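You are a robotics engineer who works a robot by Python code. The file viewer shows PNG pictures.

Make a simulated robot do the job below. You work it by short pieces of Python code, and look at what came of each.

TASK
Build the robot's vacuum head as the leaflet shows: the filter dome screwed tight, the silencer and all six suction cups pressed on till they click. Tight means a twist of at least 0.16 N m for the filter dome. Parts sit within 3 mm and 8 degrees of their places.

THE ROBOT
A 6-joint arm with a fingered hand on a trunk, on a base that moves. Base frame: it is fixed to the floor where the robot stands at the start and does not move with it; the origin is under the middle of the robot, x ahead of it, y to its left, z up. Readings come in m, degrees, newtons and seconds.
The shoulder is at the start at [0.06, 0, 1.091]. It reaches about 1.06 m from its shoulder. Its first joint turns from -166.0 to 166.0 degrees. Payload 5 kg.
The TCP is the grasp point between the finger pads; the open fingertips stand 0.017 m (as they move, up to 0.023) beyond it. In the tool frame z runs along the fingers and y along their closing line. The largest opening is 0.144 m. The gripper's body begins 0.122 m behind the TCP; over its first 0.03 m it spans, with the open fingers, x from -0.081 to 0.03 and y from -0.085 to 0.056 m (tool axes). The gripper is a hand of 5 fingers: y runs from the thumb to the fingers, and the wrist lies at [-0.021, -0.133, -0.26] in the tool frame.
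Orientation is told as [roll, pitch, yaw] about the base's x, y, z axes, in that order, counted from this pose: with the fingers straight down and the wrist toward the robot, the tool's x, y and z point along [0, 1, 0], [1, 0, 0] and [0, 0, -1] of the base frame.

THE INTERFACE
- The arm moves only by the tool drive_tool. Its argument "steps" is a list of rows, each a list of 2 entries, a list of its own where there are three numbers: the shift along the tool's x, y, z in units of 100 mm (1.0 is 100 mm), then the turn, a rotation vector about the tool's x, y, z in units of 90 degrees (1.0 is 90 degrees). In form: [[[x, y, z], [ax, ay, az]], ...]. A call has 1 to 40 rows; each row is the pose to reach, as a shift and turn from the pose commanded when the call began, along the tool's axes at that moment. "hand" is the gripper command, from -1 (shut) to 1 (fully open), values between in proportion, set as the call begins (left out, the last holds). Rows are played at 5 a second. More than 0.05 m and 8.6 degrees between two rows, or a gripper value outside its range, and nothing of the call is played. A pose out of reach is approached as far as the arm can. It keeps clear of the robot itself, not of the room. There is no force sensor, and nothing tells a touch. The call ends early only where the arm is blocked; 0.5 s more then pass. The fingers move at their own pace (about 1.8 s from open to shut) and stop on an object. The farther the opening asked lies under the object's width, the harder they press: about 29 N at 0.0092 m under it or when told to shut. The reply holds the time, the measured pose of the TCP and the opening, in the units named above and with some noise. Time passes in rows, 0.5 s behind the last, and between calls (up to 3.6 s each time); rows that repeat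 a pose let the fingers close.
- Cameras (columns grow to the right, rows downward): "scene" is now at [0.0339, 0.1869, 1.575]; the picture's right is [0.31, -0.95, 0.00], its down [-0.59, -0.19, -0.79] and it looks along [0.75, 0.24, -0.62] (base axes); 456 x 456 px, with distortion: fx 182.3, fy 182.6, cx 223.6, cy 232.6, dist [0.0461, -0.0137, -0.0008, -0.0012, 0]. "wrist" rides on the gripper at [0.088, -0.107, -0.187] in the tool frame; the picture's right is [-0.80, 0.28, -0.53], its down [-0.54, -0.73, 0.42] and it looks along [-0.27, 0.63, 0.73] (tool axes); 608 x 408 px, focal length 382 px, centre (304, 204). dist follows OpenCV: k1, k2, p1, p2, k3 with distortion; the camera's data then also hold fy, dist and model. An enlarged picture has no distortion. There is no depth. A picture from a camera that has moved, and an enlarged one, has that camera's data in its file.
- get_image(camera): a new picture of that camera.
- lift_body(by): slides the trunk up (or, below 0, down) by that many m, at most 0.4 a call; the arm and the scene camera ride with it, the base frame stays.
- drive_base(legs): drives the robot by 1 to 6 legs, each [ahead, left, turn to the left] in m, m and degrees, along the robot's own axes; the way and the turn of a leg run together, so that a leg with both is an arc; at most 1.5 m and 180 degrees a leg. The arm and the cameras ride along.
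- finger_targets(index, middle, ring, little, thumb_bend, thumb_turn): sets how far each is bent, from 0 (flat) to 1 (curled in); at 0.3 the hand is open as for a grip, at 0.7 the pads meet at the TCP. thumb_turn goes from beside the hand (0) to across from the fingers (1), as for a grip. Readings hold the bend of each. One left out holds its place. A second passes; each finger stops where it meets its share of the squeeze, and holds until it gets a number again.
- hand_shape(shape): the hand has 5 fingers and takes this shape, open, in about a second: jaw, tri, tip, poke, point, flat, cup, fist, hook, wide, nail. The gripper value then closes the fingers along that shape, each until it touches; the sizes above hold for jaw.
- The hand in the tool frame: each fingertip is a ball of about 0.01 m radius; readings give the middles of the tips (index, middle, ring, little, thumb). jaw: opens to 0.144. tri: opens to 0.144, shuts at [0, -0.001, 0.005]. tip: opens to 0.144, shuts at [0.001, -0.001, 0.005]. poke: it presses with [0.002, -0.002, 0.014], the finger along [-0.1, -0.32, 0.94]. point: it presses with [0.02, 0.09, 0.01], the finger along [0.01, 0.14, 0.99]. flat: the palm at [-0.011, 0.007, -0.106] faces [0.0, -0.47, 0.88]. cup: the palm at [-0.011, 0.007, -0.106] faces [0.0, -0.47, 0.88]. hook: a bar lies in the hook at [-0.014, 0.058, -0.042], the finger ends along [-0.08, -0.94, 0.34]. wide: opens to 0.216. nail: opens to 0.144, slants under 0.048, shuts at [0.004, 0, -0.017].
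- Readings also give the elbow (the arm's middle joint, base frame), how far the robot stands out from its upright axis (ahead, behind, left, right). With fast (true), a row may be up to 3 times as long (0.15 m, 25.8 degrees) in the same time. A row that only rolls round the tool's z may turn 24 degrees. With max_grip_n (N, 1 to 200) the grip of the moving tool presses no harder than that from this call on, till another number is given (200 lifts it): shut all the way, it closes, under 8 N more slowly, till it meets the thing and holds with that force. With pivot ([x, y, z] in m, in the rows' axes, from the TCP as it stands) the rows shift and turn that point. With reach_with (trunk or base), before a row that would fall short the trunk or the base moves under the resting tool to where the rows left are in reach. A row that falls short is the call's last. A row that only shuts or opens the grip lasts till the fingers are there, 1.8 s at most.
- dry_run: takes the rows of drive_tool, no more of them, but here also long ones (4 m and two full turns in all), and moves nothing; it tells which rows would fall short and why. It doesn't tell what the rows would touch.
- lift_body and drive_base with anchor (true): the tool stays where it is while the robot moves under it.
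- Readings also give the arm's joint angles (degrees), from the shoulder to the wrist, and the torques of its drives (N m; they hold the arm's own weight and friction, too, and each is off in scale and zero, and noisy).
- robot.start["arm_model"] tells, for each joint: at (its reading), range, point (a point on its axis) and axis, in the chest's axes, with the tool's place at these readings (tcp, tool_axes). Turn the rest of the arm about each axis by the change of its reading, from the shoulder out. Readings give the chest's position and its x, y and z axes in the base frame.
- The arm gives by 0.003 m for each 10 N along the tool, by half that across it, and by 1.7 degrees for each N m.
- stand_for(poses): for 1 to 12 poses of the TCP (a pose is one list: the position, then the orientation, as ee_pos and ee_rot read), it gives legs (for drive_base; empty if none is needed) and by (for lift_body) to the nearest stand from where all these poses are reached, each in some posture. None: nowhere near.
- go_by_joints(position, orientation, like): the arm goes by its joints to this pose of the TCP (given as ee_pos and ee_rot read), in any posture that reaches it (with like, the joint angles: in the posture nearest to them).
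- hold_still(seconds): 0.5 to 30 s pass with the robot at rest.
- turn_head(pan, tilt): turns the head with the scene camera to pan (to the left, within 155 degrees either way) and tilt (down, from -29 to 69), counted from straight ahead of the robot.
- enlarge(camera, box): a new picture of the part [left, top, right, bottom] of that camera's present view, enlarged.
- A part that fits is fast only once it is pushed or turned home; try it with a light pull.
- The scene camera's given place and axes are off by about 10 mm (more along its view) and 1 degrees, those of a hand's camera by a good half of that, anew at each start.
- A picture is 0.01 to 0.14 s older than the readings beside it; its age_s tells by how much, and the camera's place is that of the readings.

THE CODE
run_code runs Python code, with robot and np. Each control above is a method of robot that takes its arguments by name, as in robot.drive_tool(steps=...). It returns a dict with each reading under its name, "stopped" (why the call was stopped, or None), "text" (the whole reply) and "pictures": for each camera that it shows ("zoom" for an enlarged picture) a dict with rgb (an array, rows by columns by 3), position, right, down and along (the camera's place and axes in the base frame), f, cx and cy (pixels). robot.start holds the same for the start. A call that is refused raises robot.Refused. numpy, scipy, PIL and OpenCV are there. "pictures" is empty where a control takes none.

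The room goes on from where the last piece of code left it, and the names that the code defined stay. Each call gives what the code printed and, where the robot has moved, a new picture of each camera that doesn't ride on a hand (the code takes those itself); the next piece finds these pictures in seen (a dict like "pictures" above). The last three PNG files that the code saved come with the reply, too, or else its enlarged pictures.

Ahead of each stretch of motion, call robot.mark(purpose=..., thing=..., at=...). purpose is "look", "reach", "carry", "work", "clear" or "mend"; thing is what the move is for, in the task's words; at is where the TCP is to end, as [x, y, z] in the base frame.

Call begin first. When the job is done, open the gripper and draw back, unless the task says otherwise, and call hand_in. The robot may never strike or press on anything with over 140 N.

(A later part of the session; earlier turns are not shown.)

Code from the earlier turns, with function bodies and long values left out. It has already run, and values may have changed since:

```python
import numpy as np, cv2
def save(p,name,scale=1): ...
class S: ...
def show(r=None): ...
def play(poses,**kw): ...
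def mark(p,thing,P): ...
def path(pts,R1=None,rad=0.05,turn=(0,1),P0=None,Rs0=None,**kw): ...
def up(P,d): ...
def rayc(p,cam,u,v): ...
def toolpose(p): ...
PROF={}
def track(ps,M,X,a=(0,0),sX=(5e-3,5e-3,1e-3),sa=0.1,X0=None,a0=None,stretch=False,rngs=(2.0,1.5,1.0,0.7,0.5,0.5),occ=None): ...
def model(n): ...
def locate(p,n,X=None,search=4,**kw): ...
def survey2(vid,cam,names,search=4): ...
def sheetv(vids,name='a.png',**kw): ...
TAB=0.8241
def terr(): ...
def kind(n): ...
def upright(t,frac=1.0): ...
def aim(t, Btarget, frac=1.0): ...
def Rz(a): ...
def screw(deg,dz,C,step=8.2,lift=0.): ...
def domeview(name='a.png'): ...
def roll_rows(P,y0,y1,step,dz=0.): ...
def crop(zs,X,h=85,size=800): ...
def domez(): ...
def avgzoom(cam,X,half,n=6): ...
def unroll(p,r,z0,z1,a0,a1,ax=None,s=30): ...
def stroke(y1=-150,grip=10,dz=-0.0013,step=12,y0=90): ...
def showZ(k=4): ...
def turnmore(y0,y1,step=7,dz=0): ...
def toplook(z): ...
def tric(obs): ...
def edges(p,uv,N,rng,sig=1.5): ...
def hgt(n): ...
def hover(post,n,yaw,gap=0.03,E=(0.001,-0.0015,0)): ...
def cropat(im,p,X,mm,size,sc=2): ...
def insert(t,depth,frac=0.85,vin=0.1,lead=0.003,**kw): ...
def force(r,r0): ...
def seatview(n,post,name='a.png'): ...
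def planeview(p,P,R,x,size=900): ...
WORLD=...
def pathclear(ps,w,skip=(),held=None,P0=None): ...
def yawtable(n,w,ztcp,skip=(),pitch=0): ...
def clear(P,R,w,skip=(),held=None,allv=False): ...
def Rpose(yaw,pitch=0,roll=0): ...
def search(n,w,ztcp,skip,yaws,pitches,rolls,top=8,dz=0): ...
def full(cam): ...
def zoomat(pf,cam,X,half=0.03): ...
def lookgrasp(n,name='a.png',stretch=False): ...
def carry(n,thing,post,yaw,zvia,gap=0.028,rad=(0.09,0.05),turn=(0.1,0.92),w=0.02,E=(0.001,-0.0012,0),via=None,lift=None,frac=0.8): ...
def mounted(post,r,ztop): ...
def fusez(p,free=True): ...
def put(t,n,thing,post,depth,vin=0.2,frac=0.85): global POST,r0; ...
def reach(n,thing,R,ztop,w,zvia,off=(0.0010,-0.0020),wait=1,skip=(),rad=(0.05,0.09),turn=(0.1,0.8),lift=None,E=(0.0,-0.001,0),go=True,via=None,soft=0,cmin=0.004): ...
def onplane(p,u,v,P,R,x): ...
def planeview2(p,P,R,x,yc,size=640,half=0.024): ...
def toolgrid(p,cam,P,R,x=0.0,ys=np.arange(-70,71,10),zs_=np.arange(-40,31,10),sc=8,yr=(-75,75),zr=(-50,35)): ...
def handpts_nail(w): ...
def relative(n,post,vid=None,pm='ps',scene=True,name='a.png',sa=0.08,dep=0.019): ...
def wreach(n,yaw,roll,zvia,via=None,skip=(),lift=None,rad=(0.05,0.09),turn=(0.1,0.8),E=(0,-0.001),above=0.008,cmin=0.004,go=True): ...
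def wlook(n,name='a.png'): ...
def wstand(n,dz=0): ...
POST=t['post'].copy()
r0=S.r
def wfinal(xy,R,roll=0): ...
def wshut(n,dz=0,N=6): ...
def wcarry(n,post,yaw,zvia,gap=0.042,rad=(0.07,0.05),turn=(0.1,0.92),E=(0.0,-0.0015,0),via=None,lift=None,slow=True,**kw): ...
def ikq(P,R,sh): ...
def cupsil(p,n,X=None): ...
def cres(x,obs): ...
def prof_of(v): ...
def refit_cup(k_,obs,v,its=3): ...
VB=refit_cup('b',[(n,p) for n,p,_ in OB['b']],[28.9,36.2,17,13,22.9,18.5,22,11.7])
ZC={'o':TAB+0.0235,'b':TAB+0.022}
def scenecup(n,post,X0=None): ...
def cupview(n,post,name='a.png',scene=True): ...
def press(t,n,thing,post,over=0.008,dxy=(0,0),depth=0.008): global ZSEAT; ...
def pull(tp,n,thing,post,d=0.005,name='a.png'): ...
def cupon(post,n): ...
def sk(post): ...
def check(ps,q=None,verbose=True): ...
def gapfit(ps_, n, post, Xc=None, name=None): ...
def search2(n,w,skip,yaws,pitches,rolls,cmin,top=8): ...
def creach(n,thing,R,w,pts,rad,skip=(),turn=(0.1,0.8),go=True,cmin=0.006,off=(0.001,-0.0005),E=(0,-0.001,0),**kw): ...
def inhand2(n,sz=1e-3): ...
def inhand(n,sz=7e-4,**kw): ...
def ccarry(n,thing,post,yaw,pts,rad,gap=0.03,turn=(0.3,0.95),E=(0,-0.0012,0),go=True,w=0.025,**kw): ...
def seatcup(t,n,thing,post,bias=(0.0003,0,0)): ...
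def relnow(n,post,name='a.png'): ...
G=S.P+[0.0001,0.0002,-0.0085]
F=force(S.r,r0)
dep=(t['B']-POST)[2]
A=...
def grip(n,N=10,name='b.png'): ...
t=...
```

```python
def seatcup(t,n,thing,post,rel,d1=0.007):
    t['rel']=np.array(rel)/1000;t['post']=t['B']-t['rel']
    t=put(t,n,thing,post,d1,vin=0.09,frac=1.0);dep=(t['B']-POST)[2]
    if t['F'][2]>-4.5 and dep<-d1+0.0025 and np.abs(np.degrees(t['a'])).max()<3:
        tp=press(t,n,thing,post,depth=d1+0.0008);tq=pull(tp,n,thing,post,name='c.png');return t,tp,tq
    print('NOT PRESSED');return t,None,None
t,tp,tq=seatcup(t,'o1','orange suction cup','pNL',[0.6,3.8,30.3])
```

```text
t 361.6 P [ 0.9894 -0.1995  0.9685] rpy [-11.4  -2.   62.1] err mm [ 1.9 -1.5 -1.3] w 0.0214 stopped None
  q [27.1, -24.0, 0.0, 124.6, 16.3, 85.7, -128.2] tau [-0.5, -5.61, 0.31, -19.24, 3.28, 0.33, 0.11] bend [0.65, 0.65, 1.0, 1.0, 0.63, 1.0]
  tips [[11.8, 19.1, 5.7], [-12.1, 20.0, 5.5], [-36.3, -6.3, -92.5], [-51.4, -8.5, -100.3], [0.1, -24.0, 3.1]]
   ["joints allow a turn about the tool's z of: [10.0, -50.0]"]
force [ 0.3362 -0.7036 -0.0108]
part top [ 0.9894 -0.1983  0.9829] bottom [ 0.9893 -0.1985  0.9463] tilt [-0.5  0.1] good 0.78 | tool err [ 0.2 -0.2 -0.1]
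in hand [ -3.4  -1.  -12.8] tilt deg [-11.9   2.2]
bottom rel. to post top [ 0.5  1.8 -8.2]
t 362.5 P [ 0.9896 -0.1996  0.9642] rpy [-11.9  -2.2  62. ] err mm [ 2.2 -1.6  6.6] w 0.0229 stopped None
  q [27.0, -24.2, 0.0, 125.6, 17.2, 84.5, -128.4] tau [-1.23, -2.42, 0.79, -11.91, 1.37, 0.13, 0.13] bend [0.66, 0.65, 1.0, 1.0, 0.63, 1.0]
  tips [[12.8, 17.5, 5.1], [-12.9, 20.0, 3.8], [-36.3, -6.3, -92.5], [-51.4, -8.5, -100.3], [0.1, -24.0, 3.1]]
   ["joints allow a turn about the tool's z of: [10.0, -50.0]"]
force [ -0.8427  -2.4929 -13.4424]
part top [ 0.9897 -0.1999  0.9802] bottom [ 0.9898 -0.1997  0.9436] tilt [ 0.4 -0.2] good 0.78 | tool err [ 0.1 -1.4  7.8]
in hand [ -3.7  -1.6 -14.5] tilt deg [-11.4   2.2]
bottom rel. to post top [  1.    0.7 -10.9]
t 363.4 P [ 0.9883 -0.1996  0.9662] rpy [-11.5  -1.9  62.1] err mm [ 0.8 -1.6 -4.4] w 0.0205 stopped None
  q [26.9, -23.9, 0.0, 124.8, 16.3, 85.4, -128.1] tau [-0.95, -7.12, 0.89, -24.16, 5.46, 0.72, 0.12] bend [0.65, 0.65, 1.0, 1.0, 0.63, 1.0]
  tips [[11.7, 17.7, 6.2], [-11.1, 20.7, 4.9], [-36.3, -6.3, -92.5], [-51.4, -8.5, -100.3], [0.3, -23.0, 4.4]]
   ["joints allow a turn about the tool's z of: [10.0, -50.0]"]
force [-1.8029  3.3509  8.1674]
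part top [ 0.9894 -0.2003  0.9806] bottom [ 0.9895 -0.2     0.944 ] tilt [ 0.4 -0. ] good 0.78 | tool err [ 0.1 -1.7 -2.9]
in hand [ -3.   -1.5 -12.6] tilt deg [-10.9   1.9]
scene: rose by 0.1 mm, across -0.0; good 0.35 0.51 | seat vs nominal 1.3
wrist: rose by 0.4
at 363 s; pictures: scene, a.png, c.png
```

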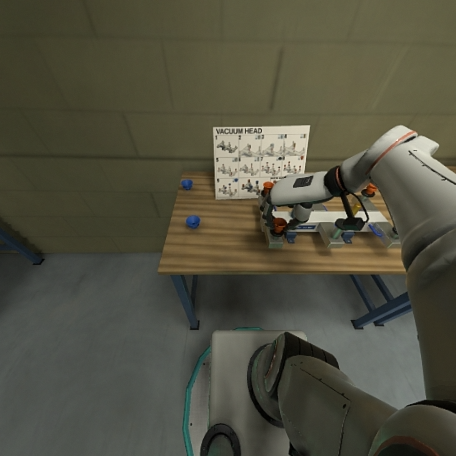

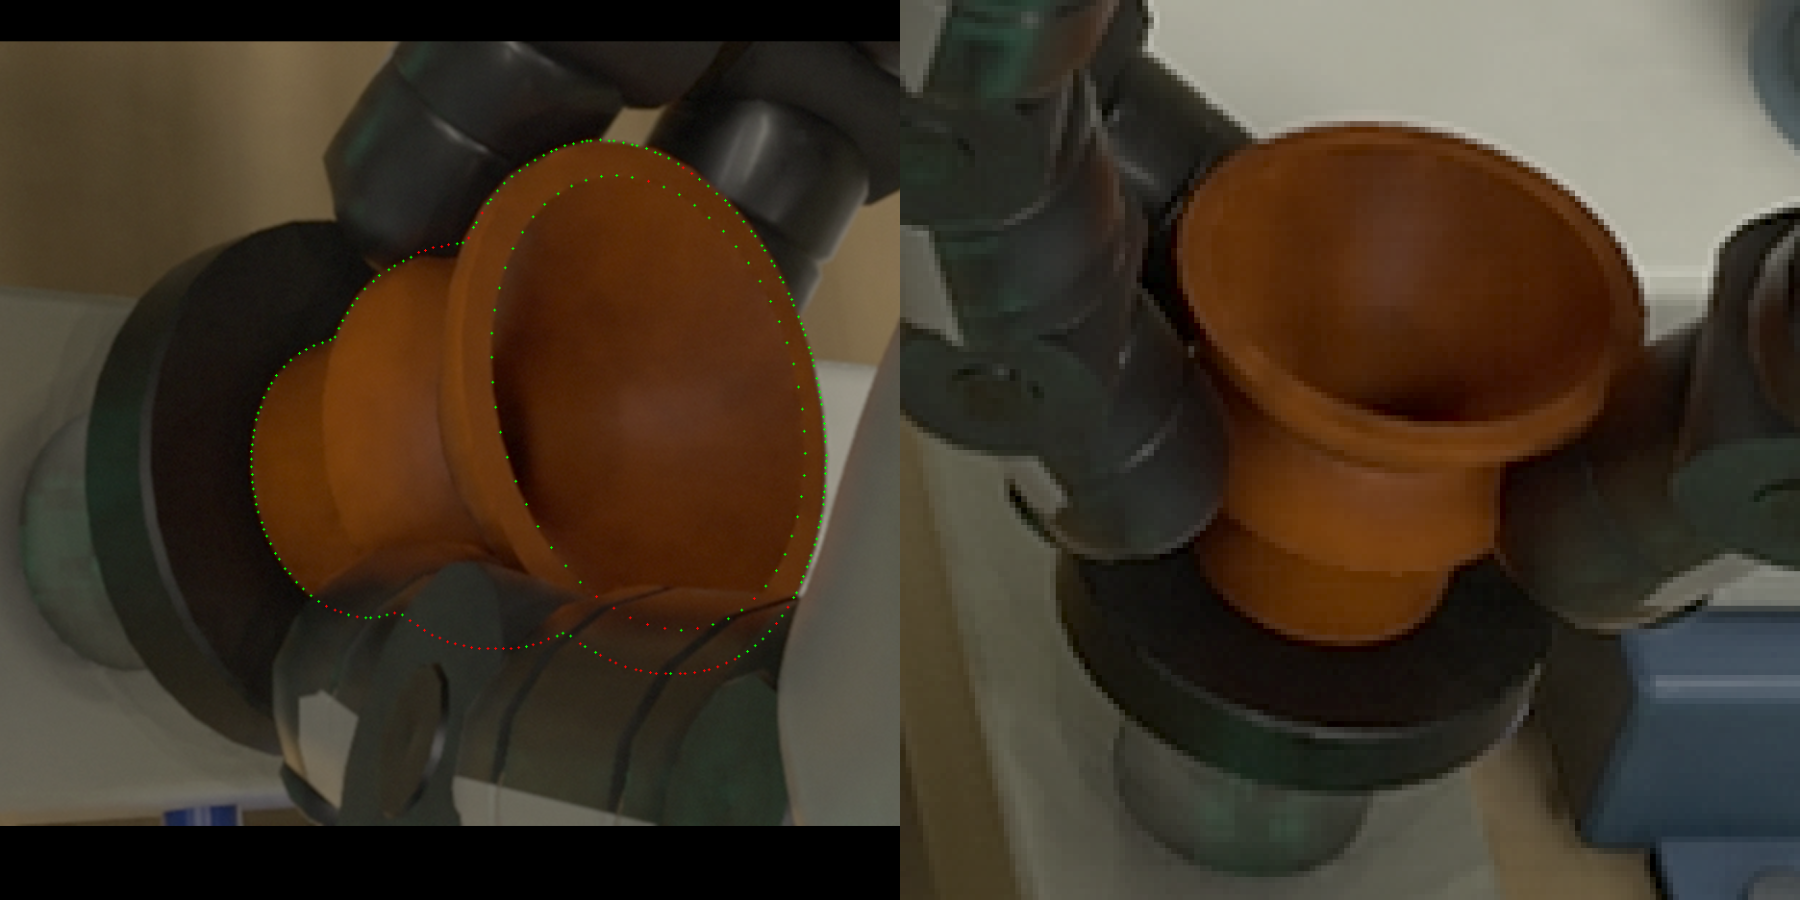

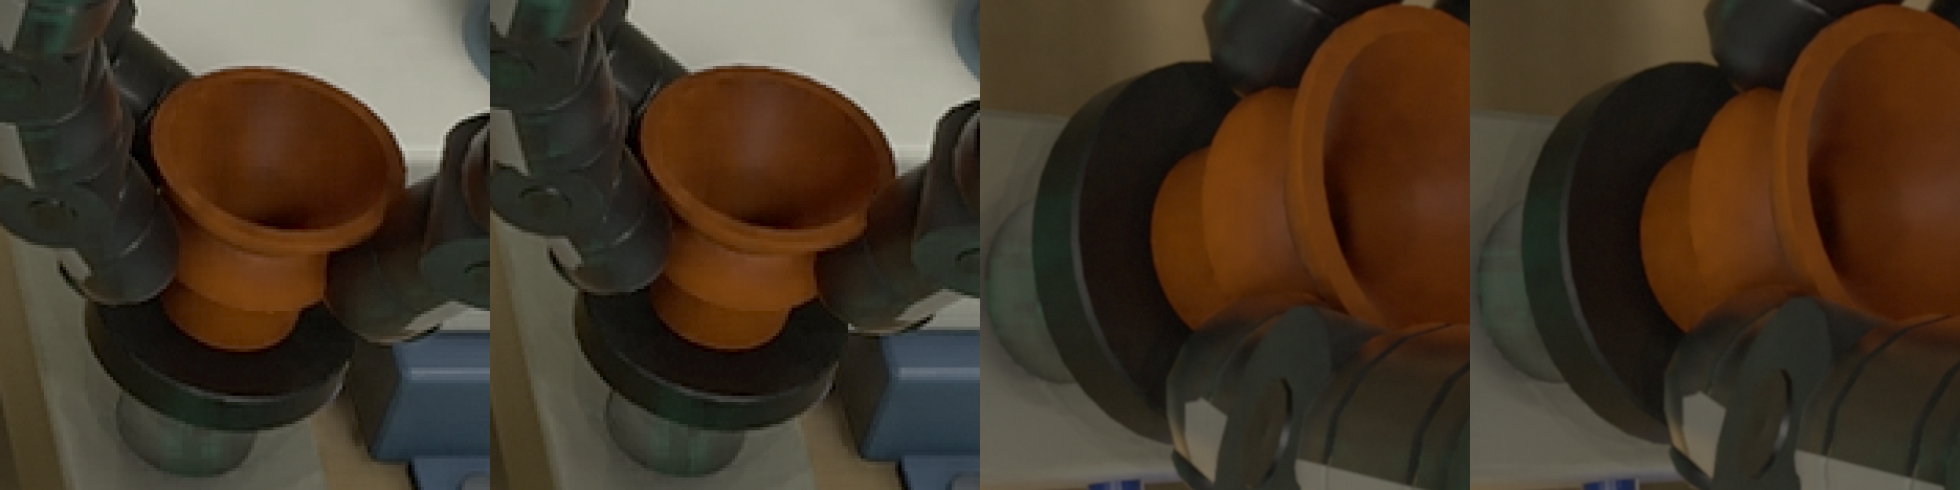

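```python
cupon('pNL','o');ZC['b']=TAB+0.0212
A=dict(n='b1',thing='blue suction cup',R=Rpose(20,3,3),w=0.072,pts=[np.r_[S.P[:2]+[0,0.003],1.02],(0.85,-0.07,1.005),(0.67,0.11,0.94),lambda G:G+[0,-0.002,0.06]],rad=[0.03,0.07,0.06,0.035],skip=sk('pNL'),turn=(0.08,0.7),E=(0.001,-0.0002,0))
if creach(**A):
    f=lookgrasp('b1')
```

```text
rows 18 ik err 0.0000 min sv 0.053 max step [ 8.  8.  0. 10.  7. 10. 14.] end [-23.  43.   0.  60. -19.  43.  -5.] min j2 -24 min j6 43 j4 57..125
least clearance 56 mm to leaflet
own/leaflet clearance 8.0
every row is in reach
t 369.4 P [0.6368 0.1921 0.8442] rpy [-3.1 -3.  20.2] err mm [-0.2 -2.  -1.2] w 0.0716 stopped None
  q [-23.2, 42.1, 0.0, 61.4, -18.5, 42.7, -4.6] tau [-0.6, -25.76, 0.49, -21.84, -0.29, -2.08, 0.07] bend [0.5, 0.5, 0.95, 0.96, 0.51, 1.0]
  tips [[12.2, 46.2, 6.0], [-11.5, 45.5, 5.4], [-34.3, -10.6, -77.8], [-52.6, -12.7, -88.6], [-0.1, -48.1, 4.6]]
   ["joints allow a turn about the tool's z of: [60.0, -50.0]"]
b1 seen off by [-1.1  0.6] good 0.71 st [0. 0.] in tool [ -0.5   1.2 -13.7] corr [0.3 0.8 0. ] tool err [-0.4 -0.4  1.3]
at 369 s; pictures: scene, a.png
```

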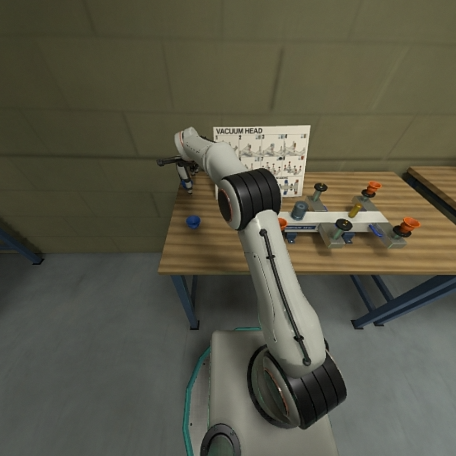

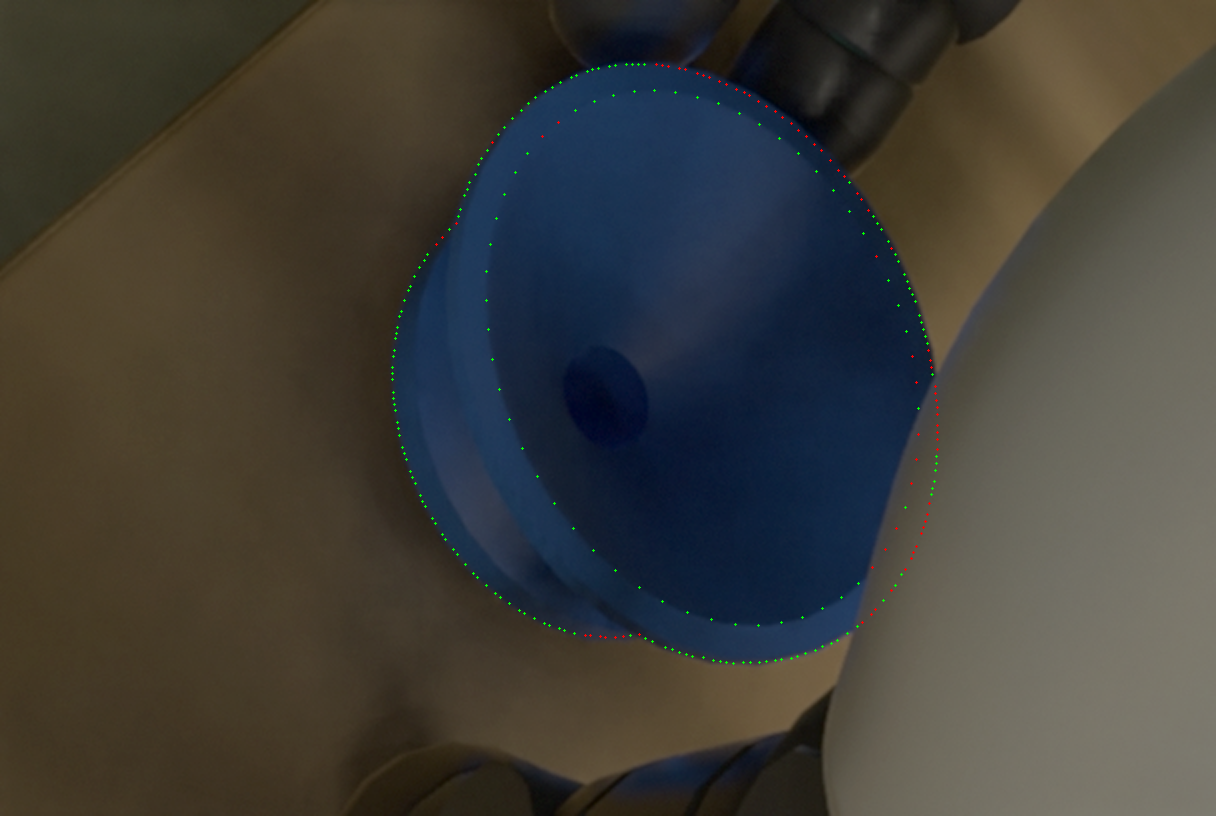

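```python
z=f['z'];o,d=rayc(z,'wrist',606/2-.5,396/2-.5);s_=((f['X'][:2]-o[:2])@d[:2])/(d[:2]@d[:2]);Q=o+s_*d;print('hole',np.round((Q-f['X'])*1000,1),'r',51/2*s_/z['f']*1000)
zh=(Q-f['X'])[2]*1000;rh=50/2*s_/z['f']*1000
PROF['b']['top']=[(VB[0]-3.1,-0.1),(rh,zh)]
ff=track(z,model('b1'),f['X'],sX=(5e-3,5e-3,5e-3),sa=1e-5,rngs=(0.6,0.4,0.4));P,R=toolpose(z);print('by size',np.round(R.T@(ff['X']-P)*1000,1),ff['good'])
rB=S.r
t=grip('b1',20);print(force(S.r,rB))
```

```text
hole [ -0.   0. -18.] r 5.262919600618882
by size [ -0.2   0.8 -14.6] 0.7876923076923077
t 371.1 P [0.6379 0.1924 0.844 ] rpy [-3.1 -2.9 20.2] err mm [ 0.9 -1.7 -1.4] w 0.0364 stopped None
  q [-23.2, 42.2, 0.0, 61.3, -18.5, 42.8, -4.6] tau [-0.87, -26.29, 0.63, -21.66, -0.4, -2.15, 0.1] bend [0.6, 0.61, 0.96, 0.98, 0.6, 1.0]
  tips [[11.8, 26.7, 5.5], [-12.5, 26.5, 5.2], [-35.2, -9.7, -82.3], [-51.7, -11.5, -91.1], [0.3, -29.8, 4.0]]
   ["joints allow a turn about the tool's z of: [60.0, -50.0]"]
part top [0.6382 0.1931 0.8601] bottom [0.6377 0.1927 0.8238] tilt [-0.7  0.7] good 0.68 | tool err [ 0.7 -0.6 -0.3]
in hand [ -1.1   0.3 -15.1] tilt deg [-3.9  3.3]
[-0.1677  0.0236  0.3825]
at 371 s; pictures: scene, b.png
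```

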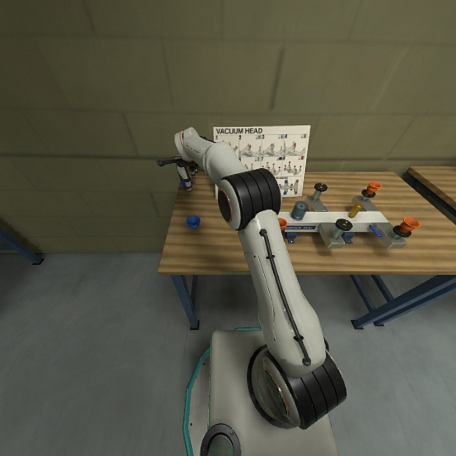

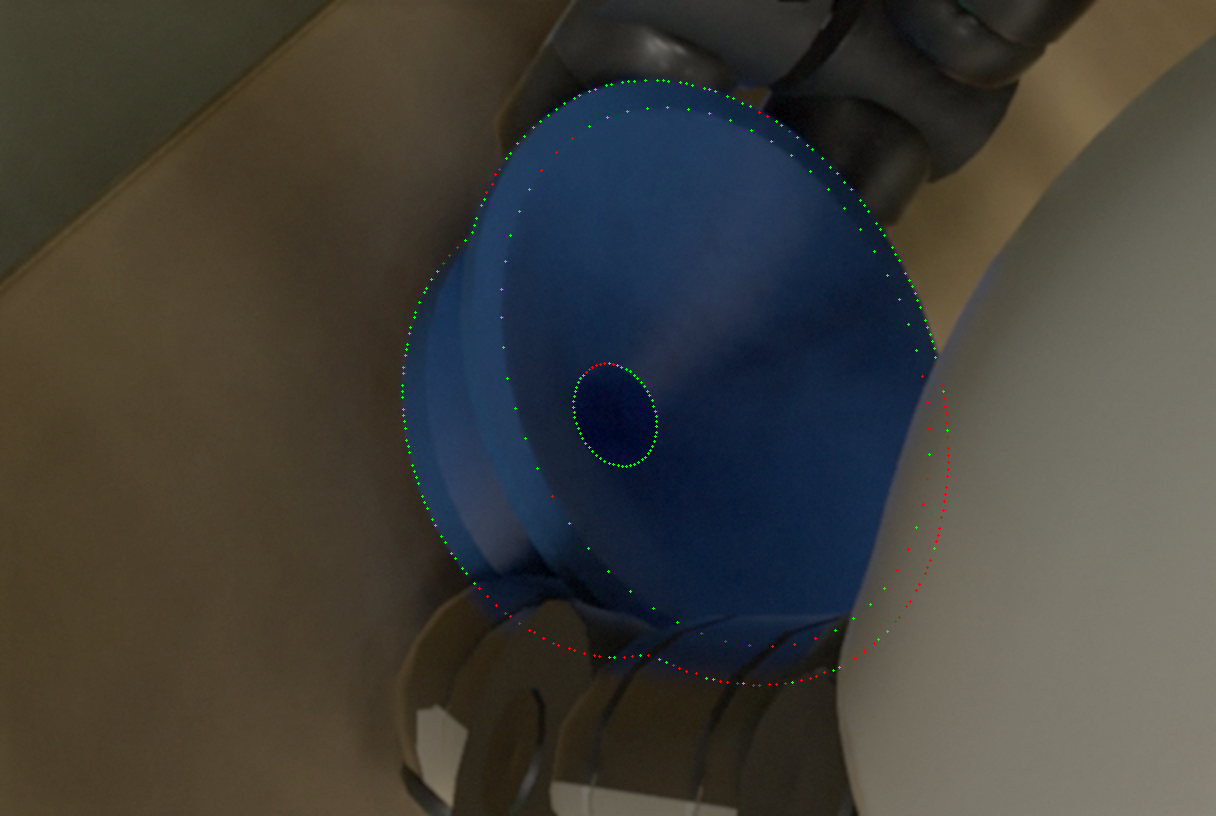

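```python
if ccarry('b1','blue suction cup','pFM',28,[S.P+[0,-0.003,0.06],(0.72,0.06,0.98),(0.93,-0.01,1.045),lambda H:up(H,0.012)],[0.035,0.07,0.07,0.03],turn=(0.2,0.9),w=0.036,gap=0.032):
    t=relative('b1','pFM',pm='pw',dep=0.0115)
```

```text
rows 19 ik err 0.0000 min sv 0.054 max step [6. 8. 0. 9. 4. 4. 9.] end [ 34.  13.   0.  78.  13.  82. -94.] min j2 -4 min j6 43 j4 58..97
least clearance 31 mm to pFM
every row is in reach
at the seat {'armM': 67, 'beam': 75, 'sil': 79, 'dome': 104}
t 376.0 P [1.1877 0.0044 1.0351] rpy [-4.  -3.2 28. ] err mm [-0.6 -1.2 -1.1] w 0.036 stopped None
  q [34.2, 13.1, 0.0, 77.9, 12.6, 81.2, -93.9] tau [-0.88, -17.97, 0.59, -19.77, 2.74, -0.37, 0.07] bend [0.61, 0.61, 1.0, 1.0, 0.6, 1.0]
  tips [[12.2, 26.8, 4.5], [-12.5, 26.5, 5.2], [-35.0, -6.1, -92.4], [-51.9, -7.6, -99.9], [-1.2, -29.5, 4.0]]
   ["joints allow a turn about the tool's z of: [160.0, -50.0]"]
part top [1.1881 0.005  1.0517] bottom [1.1879 0.0046 1.0154] tilt [-0.7  0.4] good 0.72 | tool err [-0.9 -0.3  0. ]
in hand [ -1.6   0.3 -15.4] tilt deg [-4.8  3.8]
scene rel [-0.8  0.1 32.4]
wrist rel [-0.   1.6 32.4] post seen off by [-0.8 -0.9] good 0.59 => rel [ 0.1  1.9 31.8]
at 376 s; pictures: scene, a.png
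```

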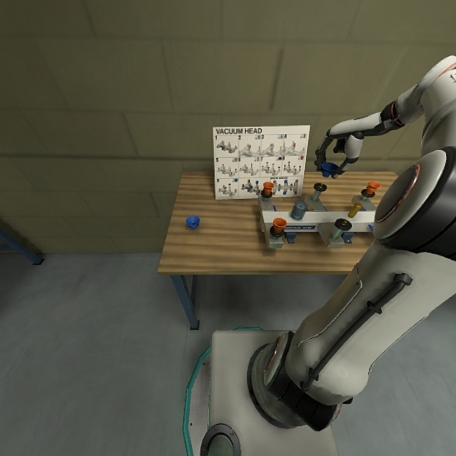

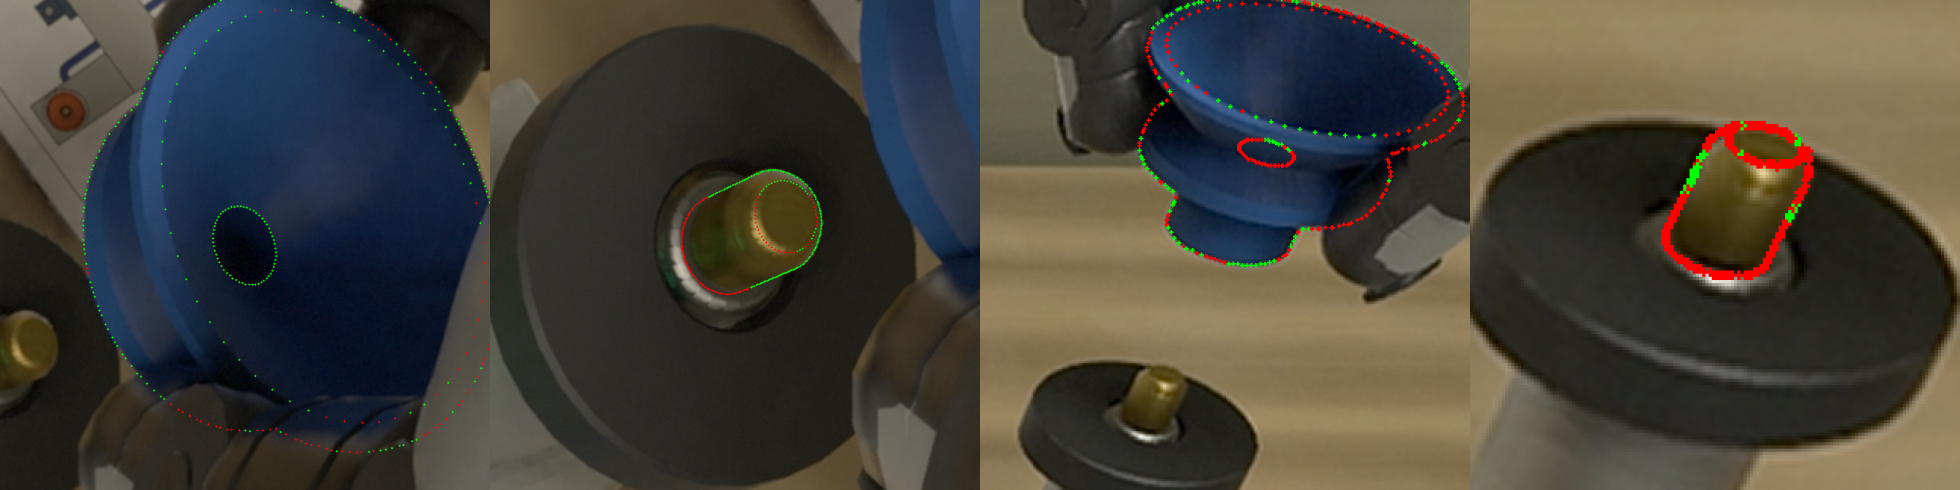

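```python
t,tp,tq=seatcup(t,'b1','blue suction cup','pFM',[0.4,2.5,31.1])
```

```text
t 377.6 P [1.1887 0.0012 0.9978] rpy [-4.7 -3.7 27.9] err mm [ 1.  -1.6 -0.3] w 0.0361 stopped None
  q [34.4, 11.8, 0.0, 84.9, 16.8, 74.9, -96.1] tau [0.03, -17.5, 0.56, -19.65, 2.74, -0.33, 0.05] bend [0.61, 0.61, 1.0, 1.0, 0.6, 1.0]
  tips [[12.2, 26.8, 4.5], [-12.5, 26.5, 5.2], [-35.0, -6.1, -92.4], [-51.9, -7.6, -99.9], [-1.2, -29.5, 4.0]]
   ["joints allow a turn about the tool's z of: [170.0, -60.0]"]
force [ 0.4262 -0.7627 -0.0607]
part top [1.188  0.0003 1.0152] bottom [1.1879 0.0002 0.9789] tilt [-0.1  0.2] good 0.73 | tool err [-0.3 -1.7  1.2]
in hand [ -1.4   0.  -15.9] tilt deg [-5.   3.7]
bottom rel. to post top [ 0.4 -1.9 -5.4]
t 378.5 P [1.1877 0.0008 0.9904] rpy [-4.8 -3.9 27.9] err mm [-0.  -2.   4.5] w 0.0365 stopped None
  q [34.5, 11.8, 0.0, 85.9, 17.7, 73.7, -96.5] tau [-0.16, -13.08, 0.43, -14.09, 0.79, -0.46, 0.01] bend [0.61, 0.61, 1.0, 1.0, 0.6, 1.0]
  tips [[12.2, 26.8, 4.5], [-12.5, 26.5, 5.2], [-35.0, -6.1, -92.4], [-51.9, -7.6, -99.9], [-1.2, -29.5, 4.0]]
   ["joints allow a turn about the tool's z of: [180.0, -60.0]"]
force [ 0.766  -2.7386 -9.6349]
part top [1.1884 0.0015 1.009 ] bottom [1.1882 0.0014 0.9727] tilt [-0.1  0.2] good 0.71 | tool err [ 0.2 -0.5  6.2]
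in hand [ -1.4   0.2 -16.8] tilt deg [-5.  4.]
bottom rel. to post top [  0.8  -0.7 -11.7]
t 379.3 P [1.1884 0.0018 0.9933] rpy [-4.7 -3.6 27.9] err mm [ 0.7 -1.  -5.6] w 0.0347 stopped None
  q [34.4, 11.9, 0.0, 85.3, 16.9, 74.4, -96.0] tau [-1.2, -21.06, 0.75, -24.7, 4.17, 0.07, 0.25] bend [0.6, 0.61, 1.0, 1.0, 0.6, 1.0]
  tips [[11.6, 27.5, 5.9], [-11.7, 27.0, 4.5], [-35.0, -6.1, -92.4], [-51.9, -7.6, -99.9], [-0.4, -29.6, 4.1]]
   ["joints allow a turn about the tool's z of: [170.0, -60.0]"]
force [-1.1573  0.7285  7.5357]
part top [1.1889 0.0015 1.0111] bottom [1.1887 0.0013 0.9748] tilt [-0.2  0.3] good 0.70 | tool err [ 0.8  0.  -3.5]
in hand [ -0.9  -0.4 -15.8] tilt deg [-5.   3.6]
scene: rose by 0.1 mm, across 0.1; good 0.30 0.30 | seat vs nominal 0.7
wrist: rose by 2.1
at 379 s; pictures: scene, a.png, c.png
```

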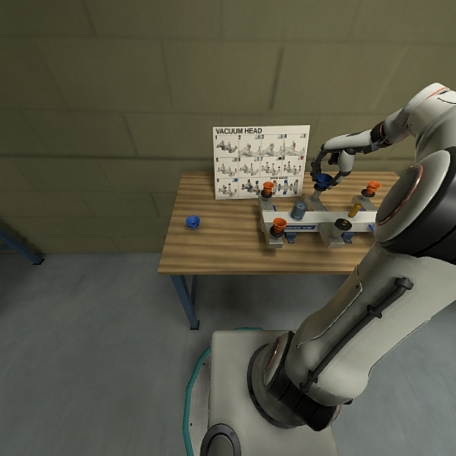

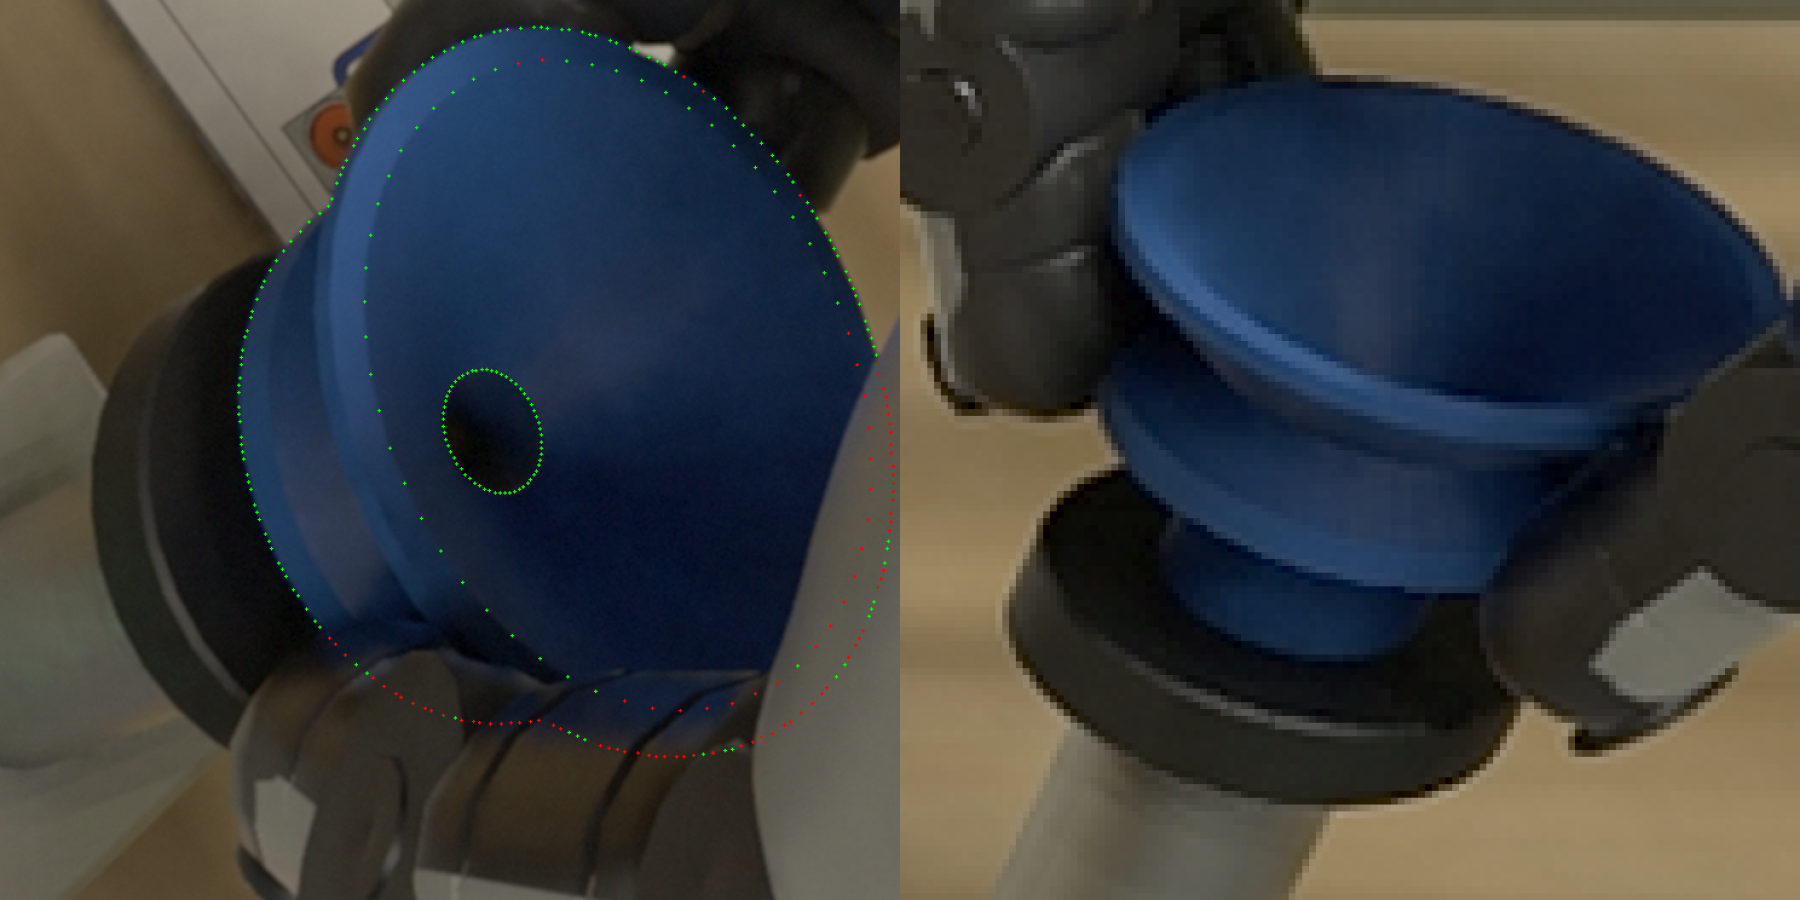

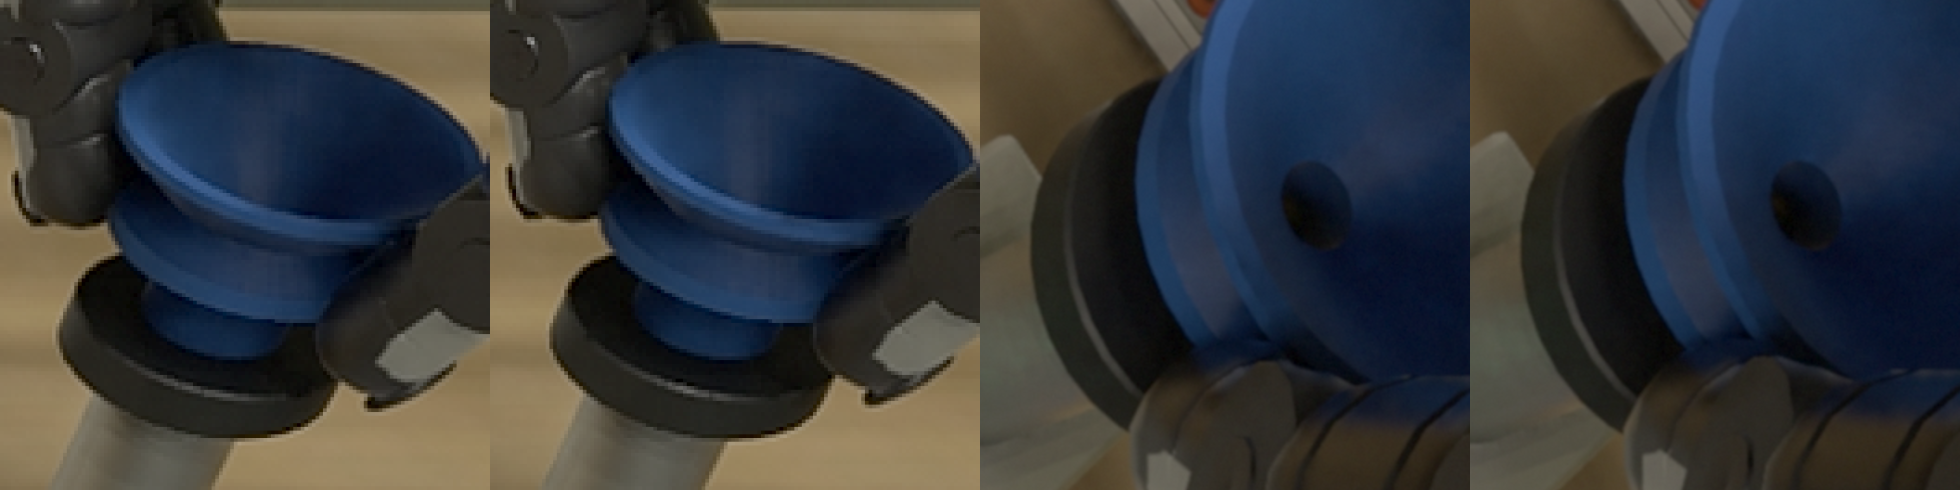

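```python
cupon('pFM','b')
A=dict(n='b2',thing='blue suction cup',R=Rpose(38,3,3),w=0.072,pts=[np.r_[S.P[:2],1.06],(0.95,-0.05,1.035),lambda G:G+[0.005,0,0.1]],rad=[0.03,0.08,0.06],skip=sk('pFM'),turn=(0.15,0.8))
if creach(**A):
    f=lookgrasp('b2')
```

```text
rows 18 ik err 0.0000 min sv 0.033 max step [6. 5. 0. 7. 3. 7. 7.] end [-24.   1.   0. 119.  12.  24. -36.] min j2 -10 min j6 24 j4 79..119
least clearance 45 mm to pFL_977
own/leaflet clearance 8.2
every row is in reach
t 385.3 P [ 0.6952 -0.0702  0.8447] rpy [-3.2 -2.8 38.1] err mm [ 0.2  0.3 -0.7] w 0.0717 stopped None
  q [-24.0, 0.9, 0.0, 119.6, 12.4, 24.2, -36.1] tau [-0.54, -13.84, 0.9, -19.97, 0.65, -1.75, 0.11] bend [0.5, 0.5, 0.95, 0.96, 0.5, 1.0]
  tips [[12.0, 46.3, 5.3], [-12.0, 46.2, 4.9], [-34.7, -10.9, -77.4], [-51.9, -12.2, -87.8], [0.0, -47.5, 4.3]]
   ["joints allow a turn about the tool's z of: [0.0, 0.0]"]
b2 seen off by [-0.2 -0.3] good 0.80 st [0. 0.] in tool [  2.3  -0.5 -15. ] corr [-1.2 -2.2  0. ] tool err [1.  0.9 0.3]
at 385 s; pictures: scene, a.png
```

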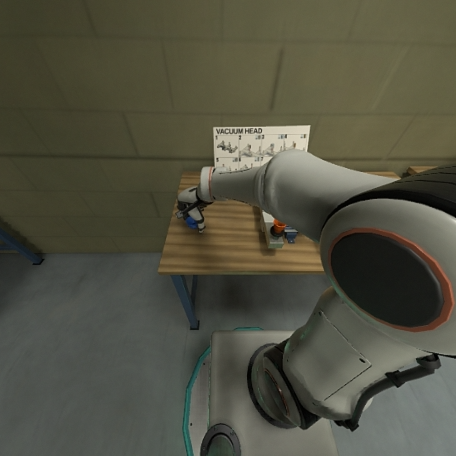

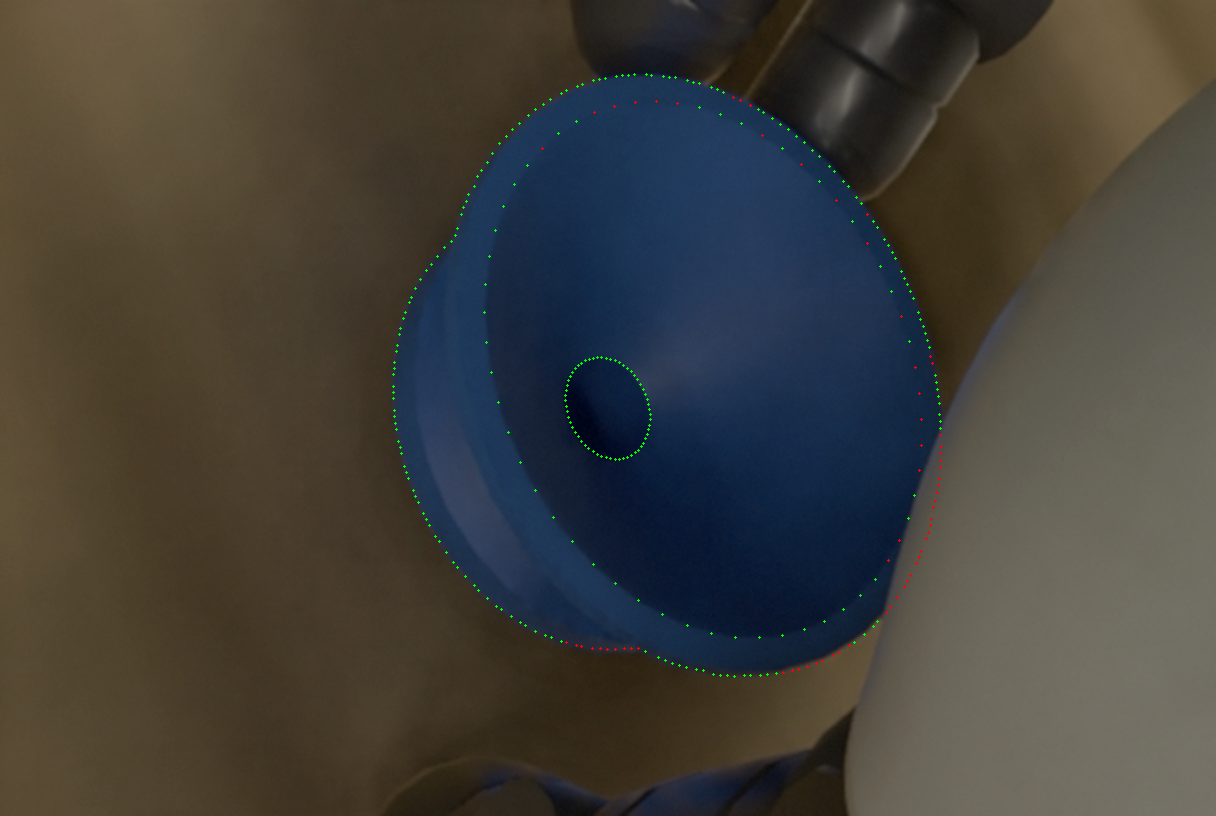

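```python
t=grip('b2',20)
if t['good']>0.6 and 0.032<S.r['gripper_width']<0.04:
    if ccarry('b2','blue suction cup','pNM',35,[up(S.P,0.1),(0.95,-0.12,1.04),lambda H:up(H,0.012)],[0.06,0.08,0.03],turn=(0.2,0.9),w=0.036,gap=0.032):
        t=relative('b2','pNM',pm='pw',dep=0.0115)
```

```text
t 386.5 P [ 0.6952 -0.073   0.8447] rpy [-3.  -2.9 38.1] err mm [ 1.4 -0.3 -0.7] w 0.0391 stopped None
  q [-24.4, 0.7, 0.0, 119.8, 11.8, 24.1, -35.3] tau [-0.2, -13.77, 0.98, -19.93, 0.52, -1.81, 0.15] bend [0.6, 0.6, 0.95, 0.96, 0.58, 1.0]
  tips [[12.0, 27.2, 5.7], [-11.1, 29.5, 5.0], [-34.7, -10.9, -77.4], [-51.9, -12.2, -87.8], [-0.2, -33.6, 5.0]]
   ["joints allow a turn about the tool's z of: [0.0, 0.0]"]
part top [ 0.6952 -0.074   0.861 ] bottom [ 0.695  -0.074   0.8247] tilt [-0.   0.3] good 0.74 | tool err [-0.1  0.4  0.7]
in hand [ -1.   -1.6 -15. ] tilt deg [-3.5  2.6]
rows 17 ik err 0.0000 min sv 0.034 max step [7. 4. 0. 3. 3. 6. 8.] end [  51.   -8.    0.  101.   10.   98. -121.] min j2 -18 min j6 24 j4 100..120
least clearance 31 mm to pNM
every row is in reach
at the seat {'dome': 66, 'armM': 68, 'beam': 74, 'pFM_1008': 101}
t 391.0 P [ 1.1895 -0.194   1.0351] rpy [-3.5 -2.2 35.3] err mm [ 1.  -0.9 -1.3] w 0.0346 stopped None
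  q [50.9, -7.5, 0.0, 100.9, 9.2, 98.6, -121.5] tau [-1.08, -11.16, 1.1, -18.91, 3.22, 0.5, 0.15] bend [0.62, 0.61, 1.0, 1.0, 0.59, 1.0]
  tips [[13.0, 24.1, 6.6], [-11.9, 25.8, 4.6], [-35.6, -7.0, -93.3], [-52.1, -7.6, -99.7], [-0.4, -30.0, 4.0]]
   ["joints allow a turn about the tool's z of: [40.0, -40.0]"]
part top [ 1.1919 -0.1921  1.0513] bottom [ 1.192  -0.1936  1.015 ] tilt [-2.3 -0.2] good 0.67 | tool err [1.3 0.9 0.2]
in hand [ -2.6  -0.6 -14.7] tilt deg [-4.6  4.2]
scene rel [ 1.1  2.4 32. ]
wrist rel [ 1.8  2.7 32. ] post seen off by [ 0.3 -0.2] good 0.64 => rel [ 1.8  3.  31.6]
at 391 s; pictures: scene, b.png, a.png
```

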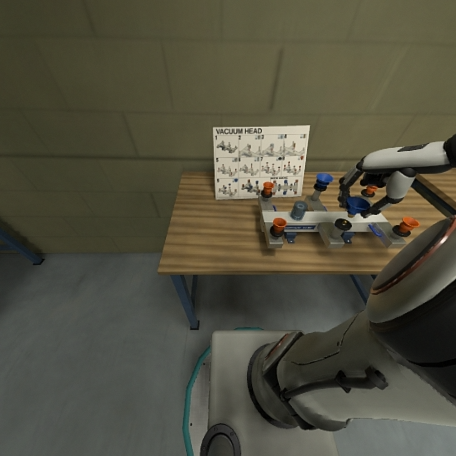

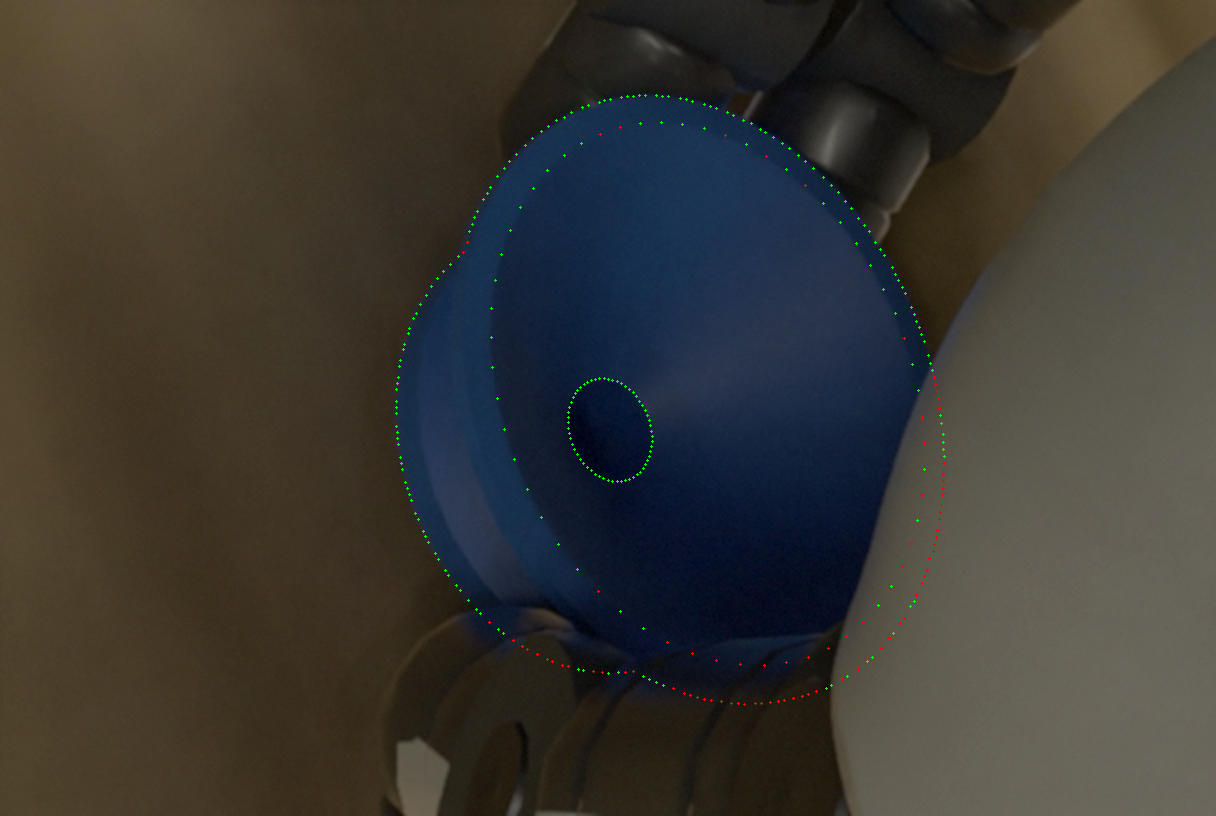

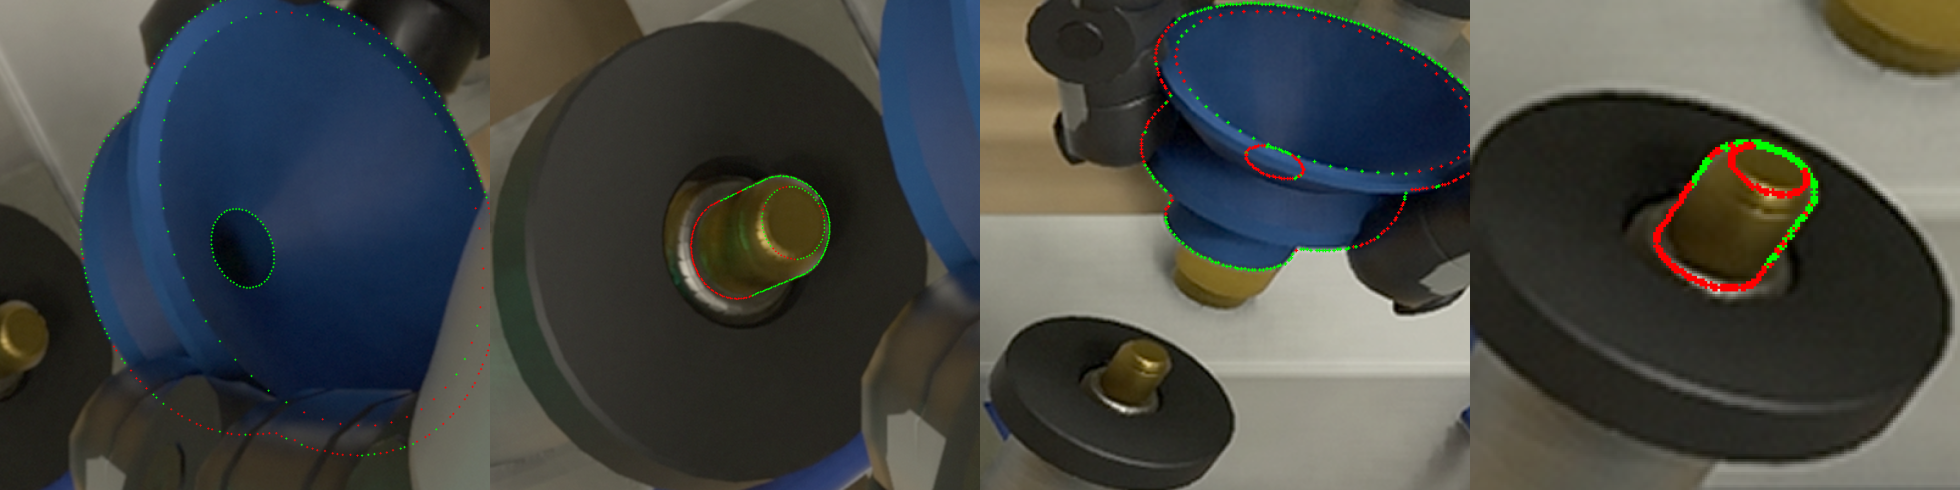

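```python
t,tp,tq=seatcup(t,'b2','blue suction cup','pNM',[2.1,3.4,31.0],d1=0.0075)
```

```text
t 392.6 P [ 1.1872 -0.1982  0.9973] rpy [-4.6 -4.5 34.9] err mm [ 0.7 -0.9 -0.6] w 0.0344 stopped None
  q [52.5, -9.2, 0.0, 108.6, 14.7, 92.6, -124.8] tau [-1.75, -10.34, 0.83, -19.19, 3.67, 0.68, 0.18] bend [0.62, 0.61, 1.0, 1.0, 0.59, 1.0]
  tips [[13.0, 24.1, 6.6], [-11.9, 25.8, 4.6], [-35.6, -7.0, -93.3], [-52.1, -7.6, -99.7], [-0.4, -30.0, 4.0]]
   ["joints allow a turn about the tool's z of: [40.0, -40.0]"]
force [-0.9385  1.9381 -0.5451]
part top [ 1.189  -0.1975  1.0139] bottom [ 1.1889 -0.1975  0.9776] tilt [0.1 0. ] good 0.67 | tool err [0.3 0.6 1. ]
in hand [ -2.5  -0.8 -14.9] tilt deg [-4.6  4.4]
bottom rel. to post top [-1.  -0.5 -6.4]
t 393.4 P [ 1.1862 -0.1993  0.9928] rpy [-4.9 -4.6 35. ] err mm [-0.3 -2.   6.6] w 0.0347 stopped None
  q [52.6, -9.2, 0.0, 109.5, 15.4, 91.6, -125.1] tau [-2.29, -5.08, 0.38, -12.1, 1.17, -0.32, 0.01] bend [0.62, 0.61, 1.0, 1.0, 0.59, 1.0]
  tips [[13.0, 24.1, 6.6], [-11.9, 25.8, 4.6], [-35.6, -7.0, -93.3], [-52.1, -7.6, -99.7], [-0.4, -30.0, 4.0]]
   ["joints allow a turn about the tool's z of: [40.0, -40.0]"]
force [ -1.7384   1.1068 -16.0062]
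part top [ 1.1903 -0.1982  1.0097] bottom [ 1.1902 -0.1983  0.9734] tilt [-0.1  0.2] good 0.66 | tool err [ 1.5 -0.1  7.6]
in hand [ -2.8  -0.7 -15.8] tilt deg [-5.1  4.6]
bottom rel. to post top [  0.3  -1.3 -10.6]
t 394.5 P [ 1.1874 -0.198   0.9987] rpy [-4.7 -4.5 35. ] err mm [ 0.9 -0.7 -0.5] w 0.0348 stopped None
  q [52.5, -9.3, 0.0, 108.5, 14.6, 92.7, -124.8] tau [-2.13, -10.01, 0.8, -19.28, 3.8, 1.06, 0.2] bend [0.62, 0.61, 1.0, 1.0, 0.59, 1.0]
  tips [[13.0, 24.1, 6.6], [-11.9, 25.8, 4.6], [-35.8, -5.9, -92.9], [-52.9, -7.6, -100.5], [1.0, -29.8, 4.5]]
   ["joints allow a turn about the tool's z of: [40.0, -40.0]"]
force [-2.2009  1.7926 -0.4591]
part top [ 1.19   -0.198   1.0155] bottom [ 1.1898 -0.1983  0.9792] tilt [-0.4  0.4] good 0.67 | tool err [1.3 0.5 0.9]
in hand [ -2.4  -1.  -15.3] tilt deg [-5.3  4.6]
scene: rose by 5.8 mm, across 0.1; good 0.42 0.27 | seat vs nominal 0.4
wrist: rose by 5.8
at 394 s; pictures: scene, a.png, c.png
```

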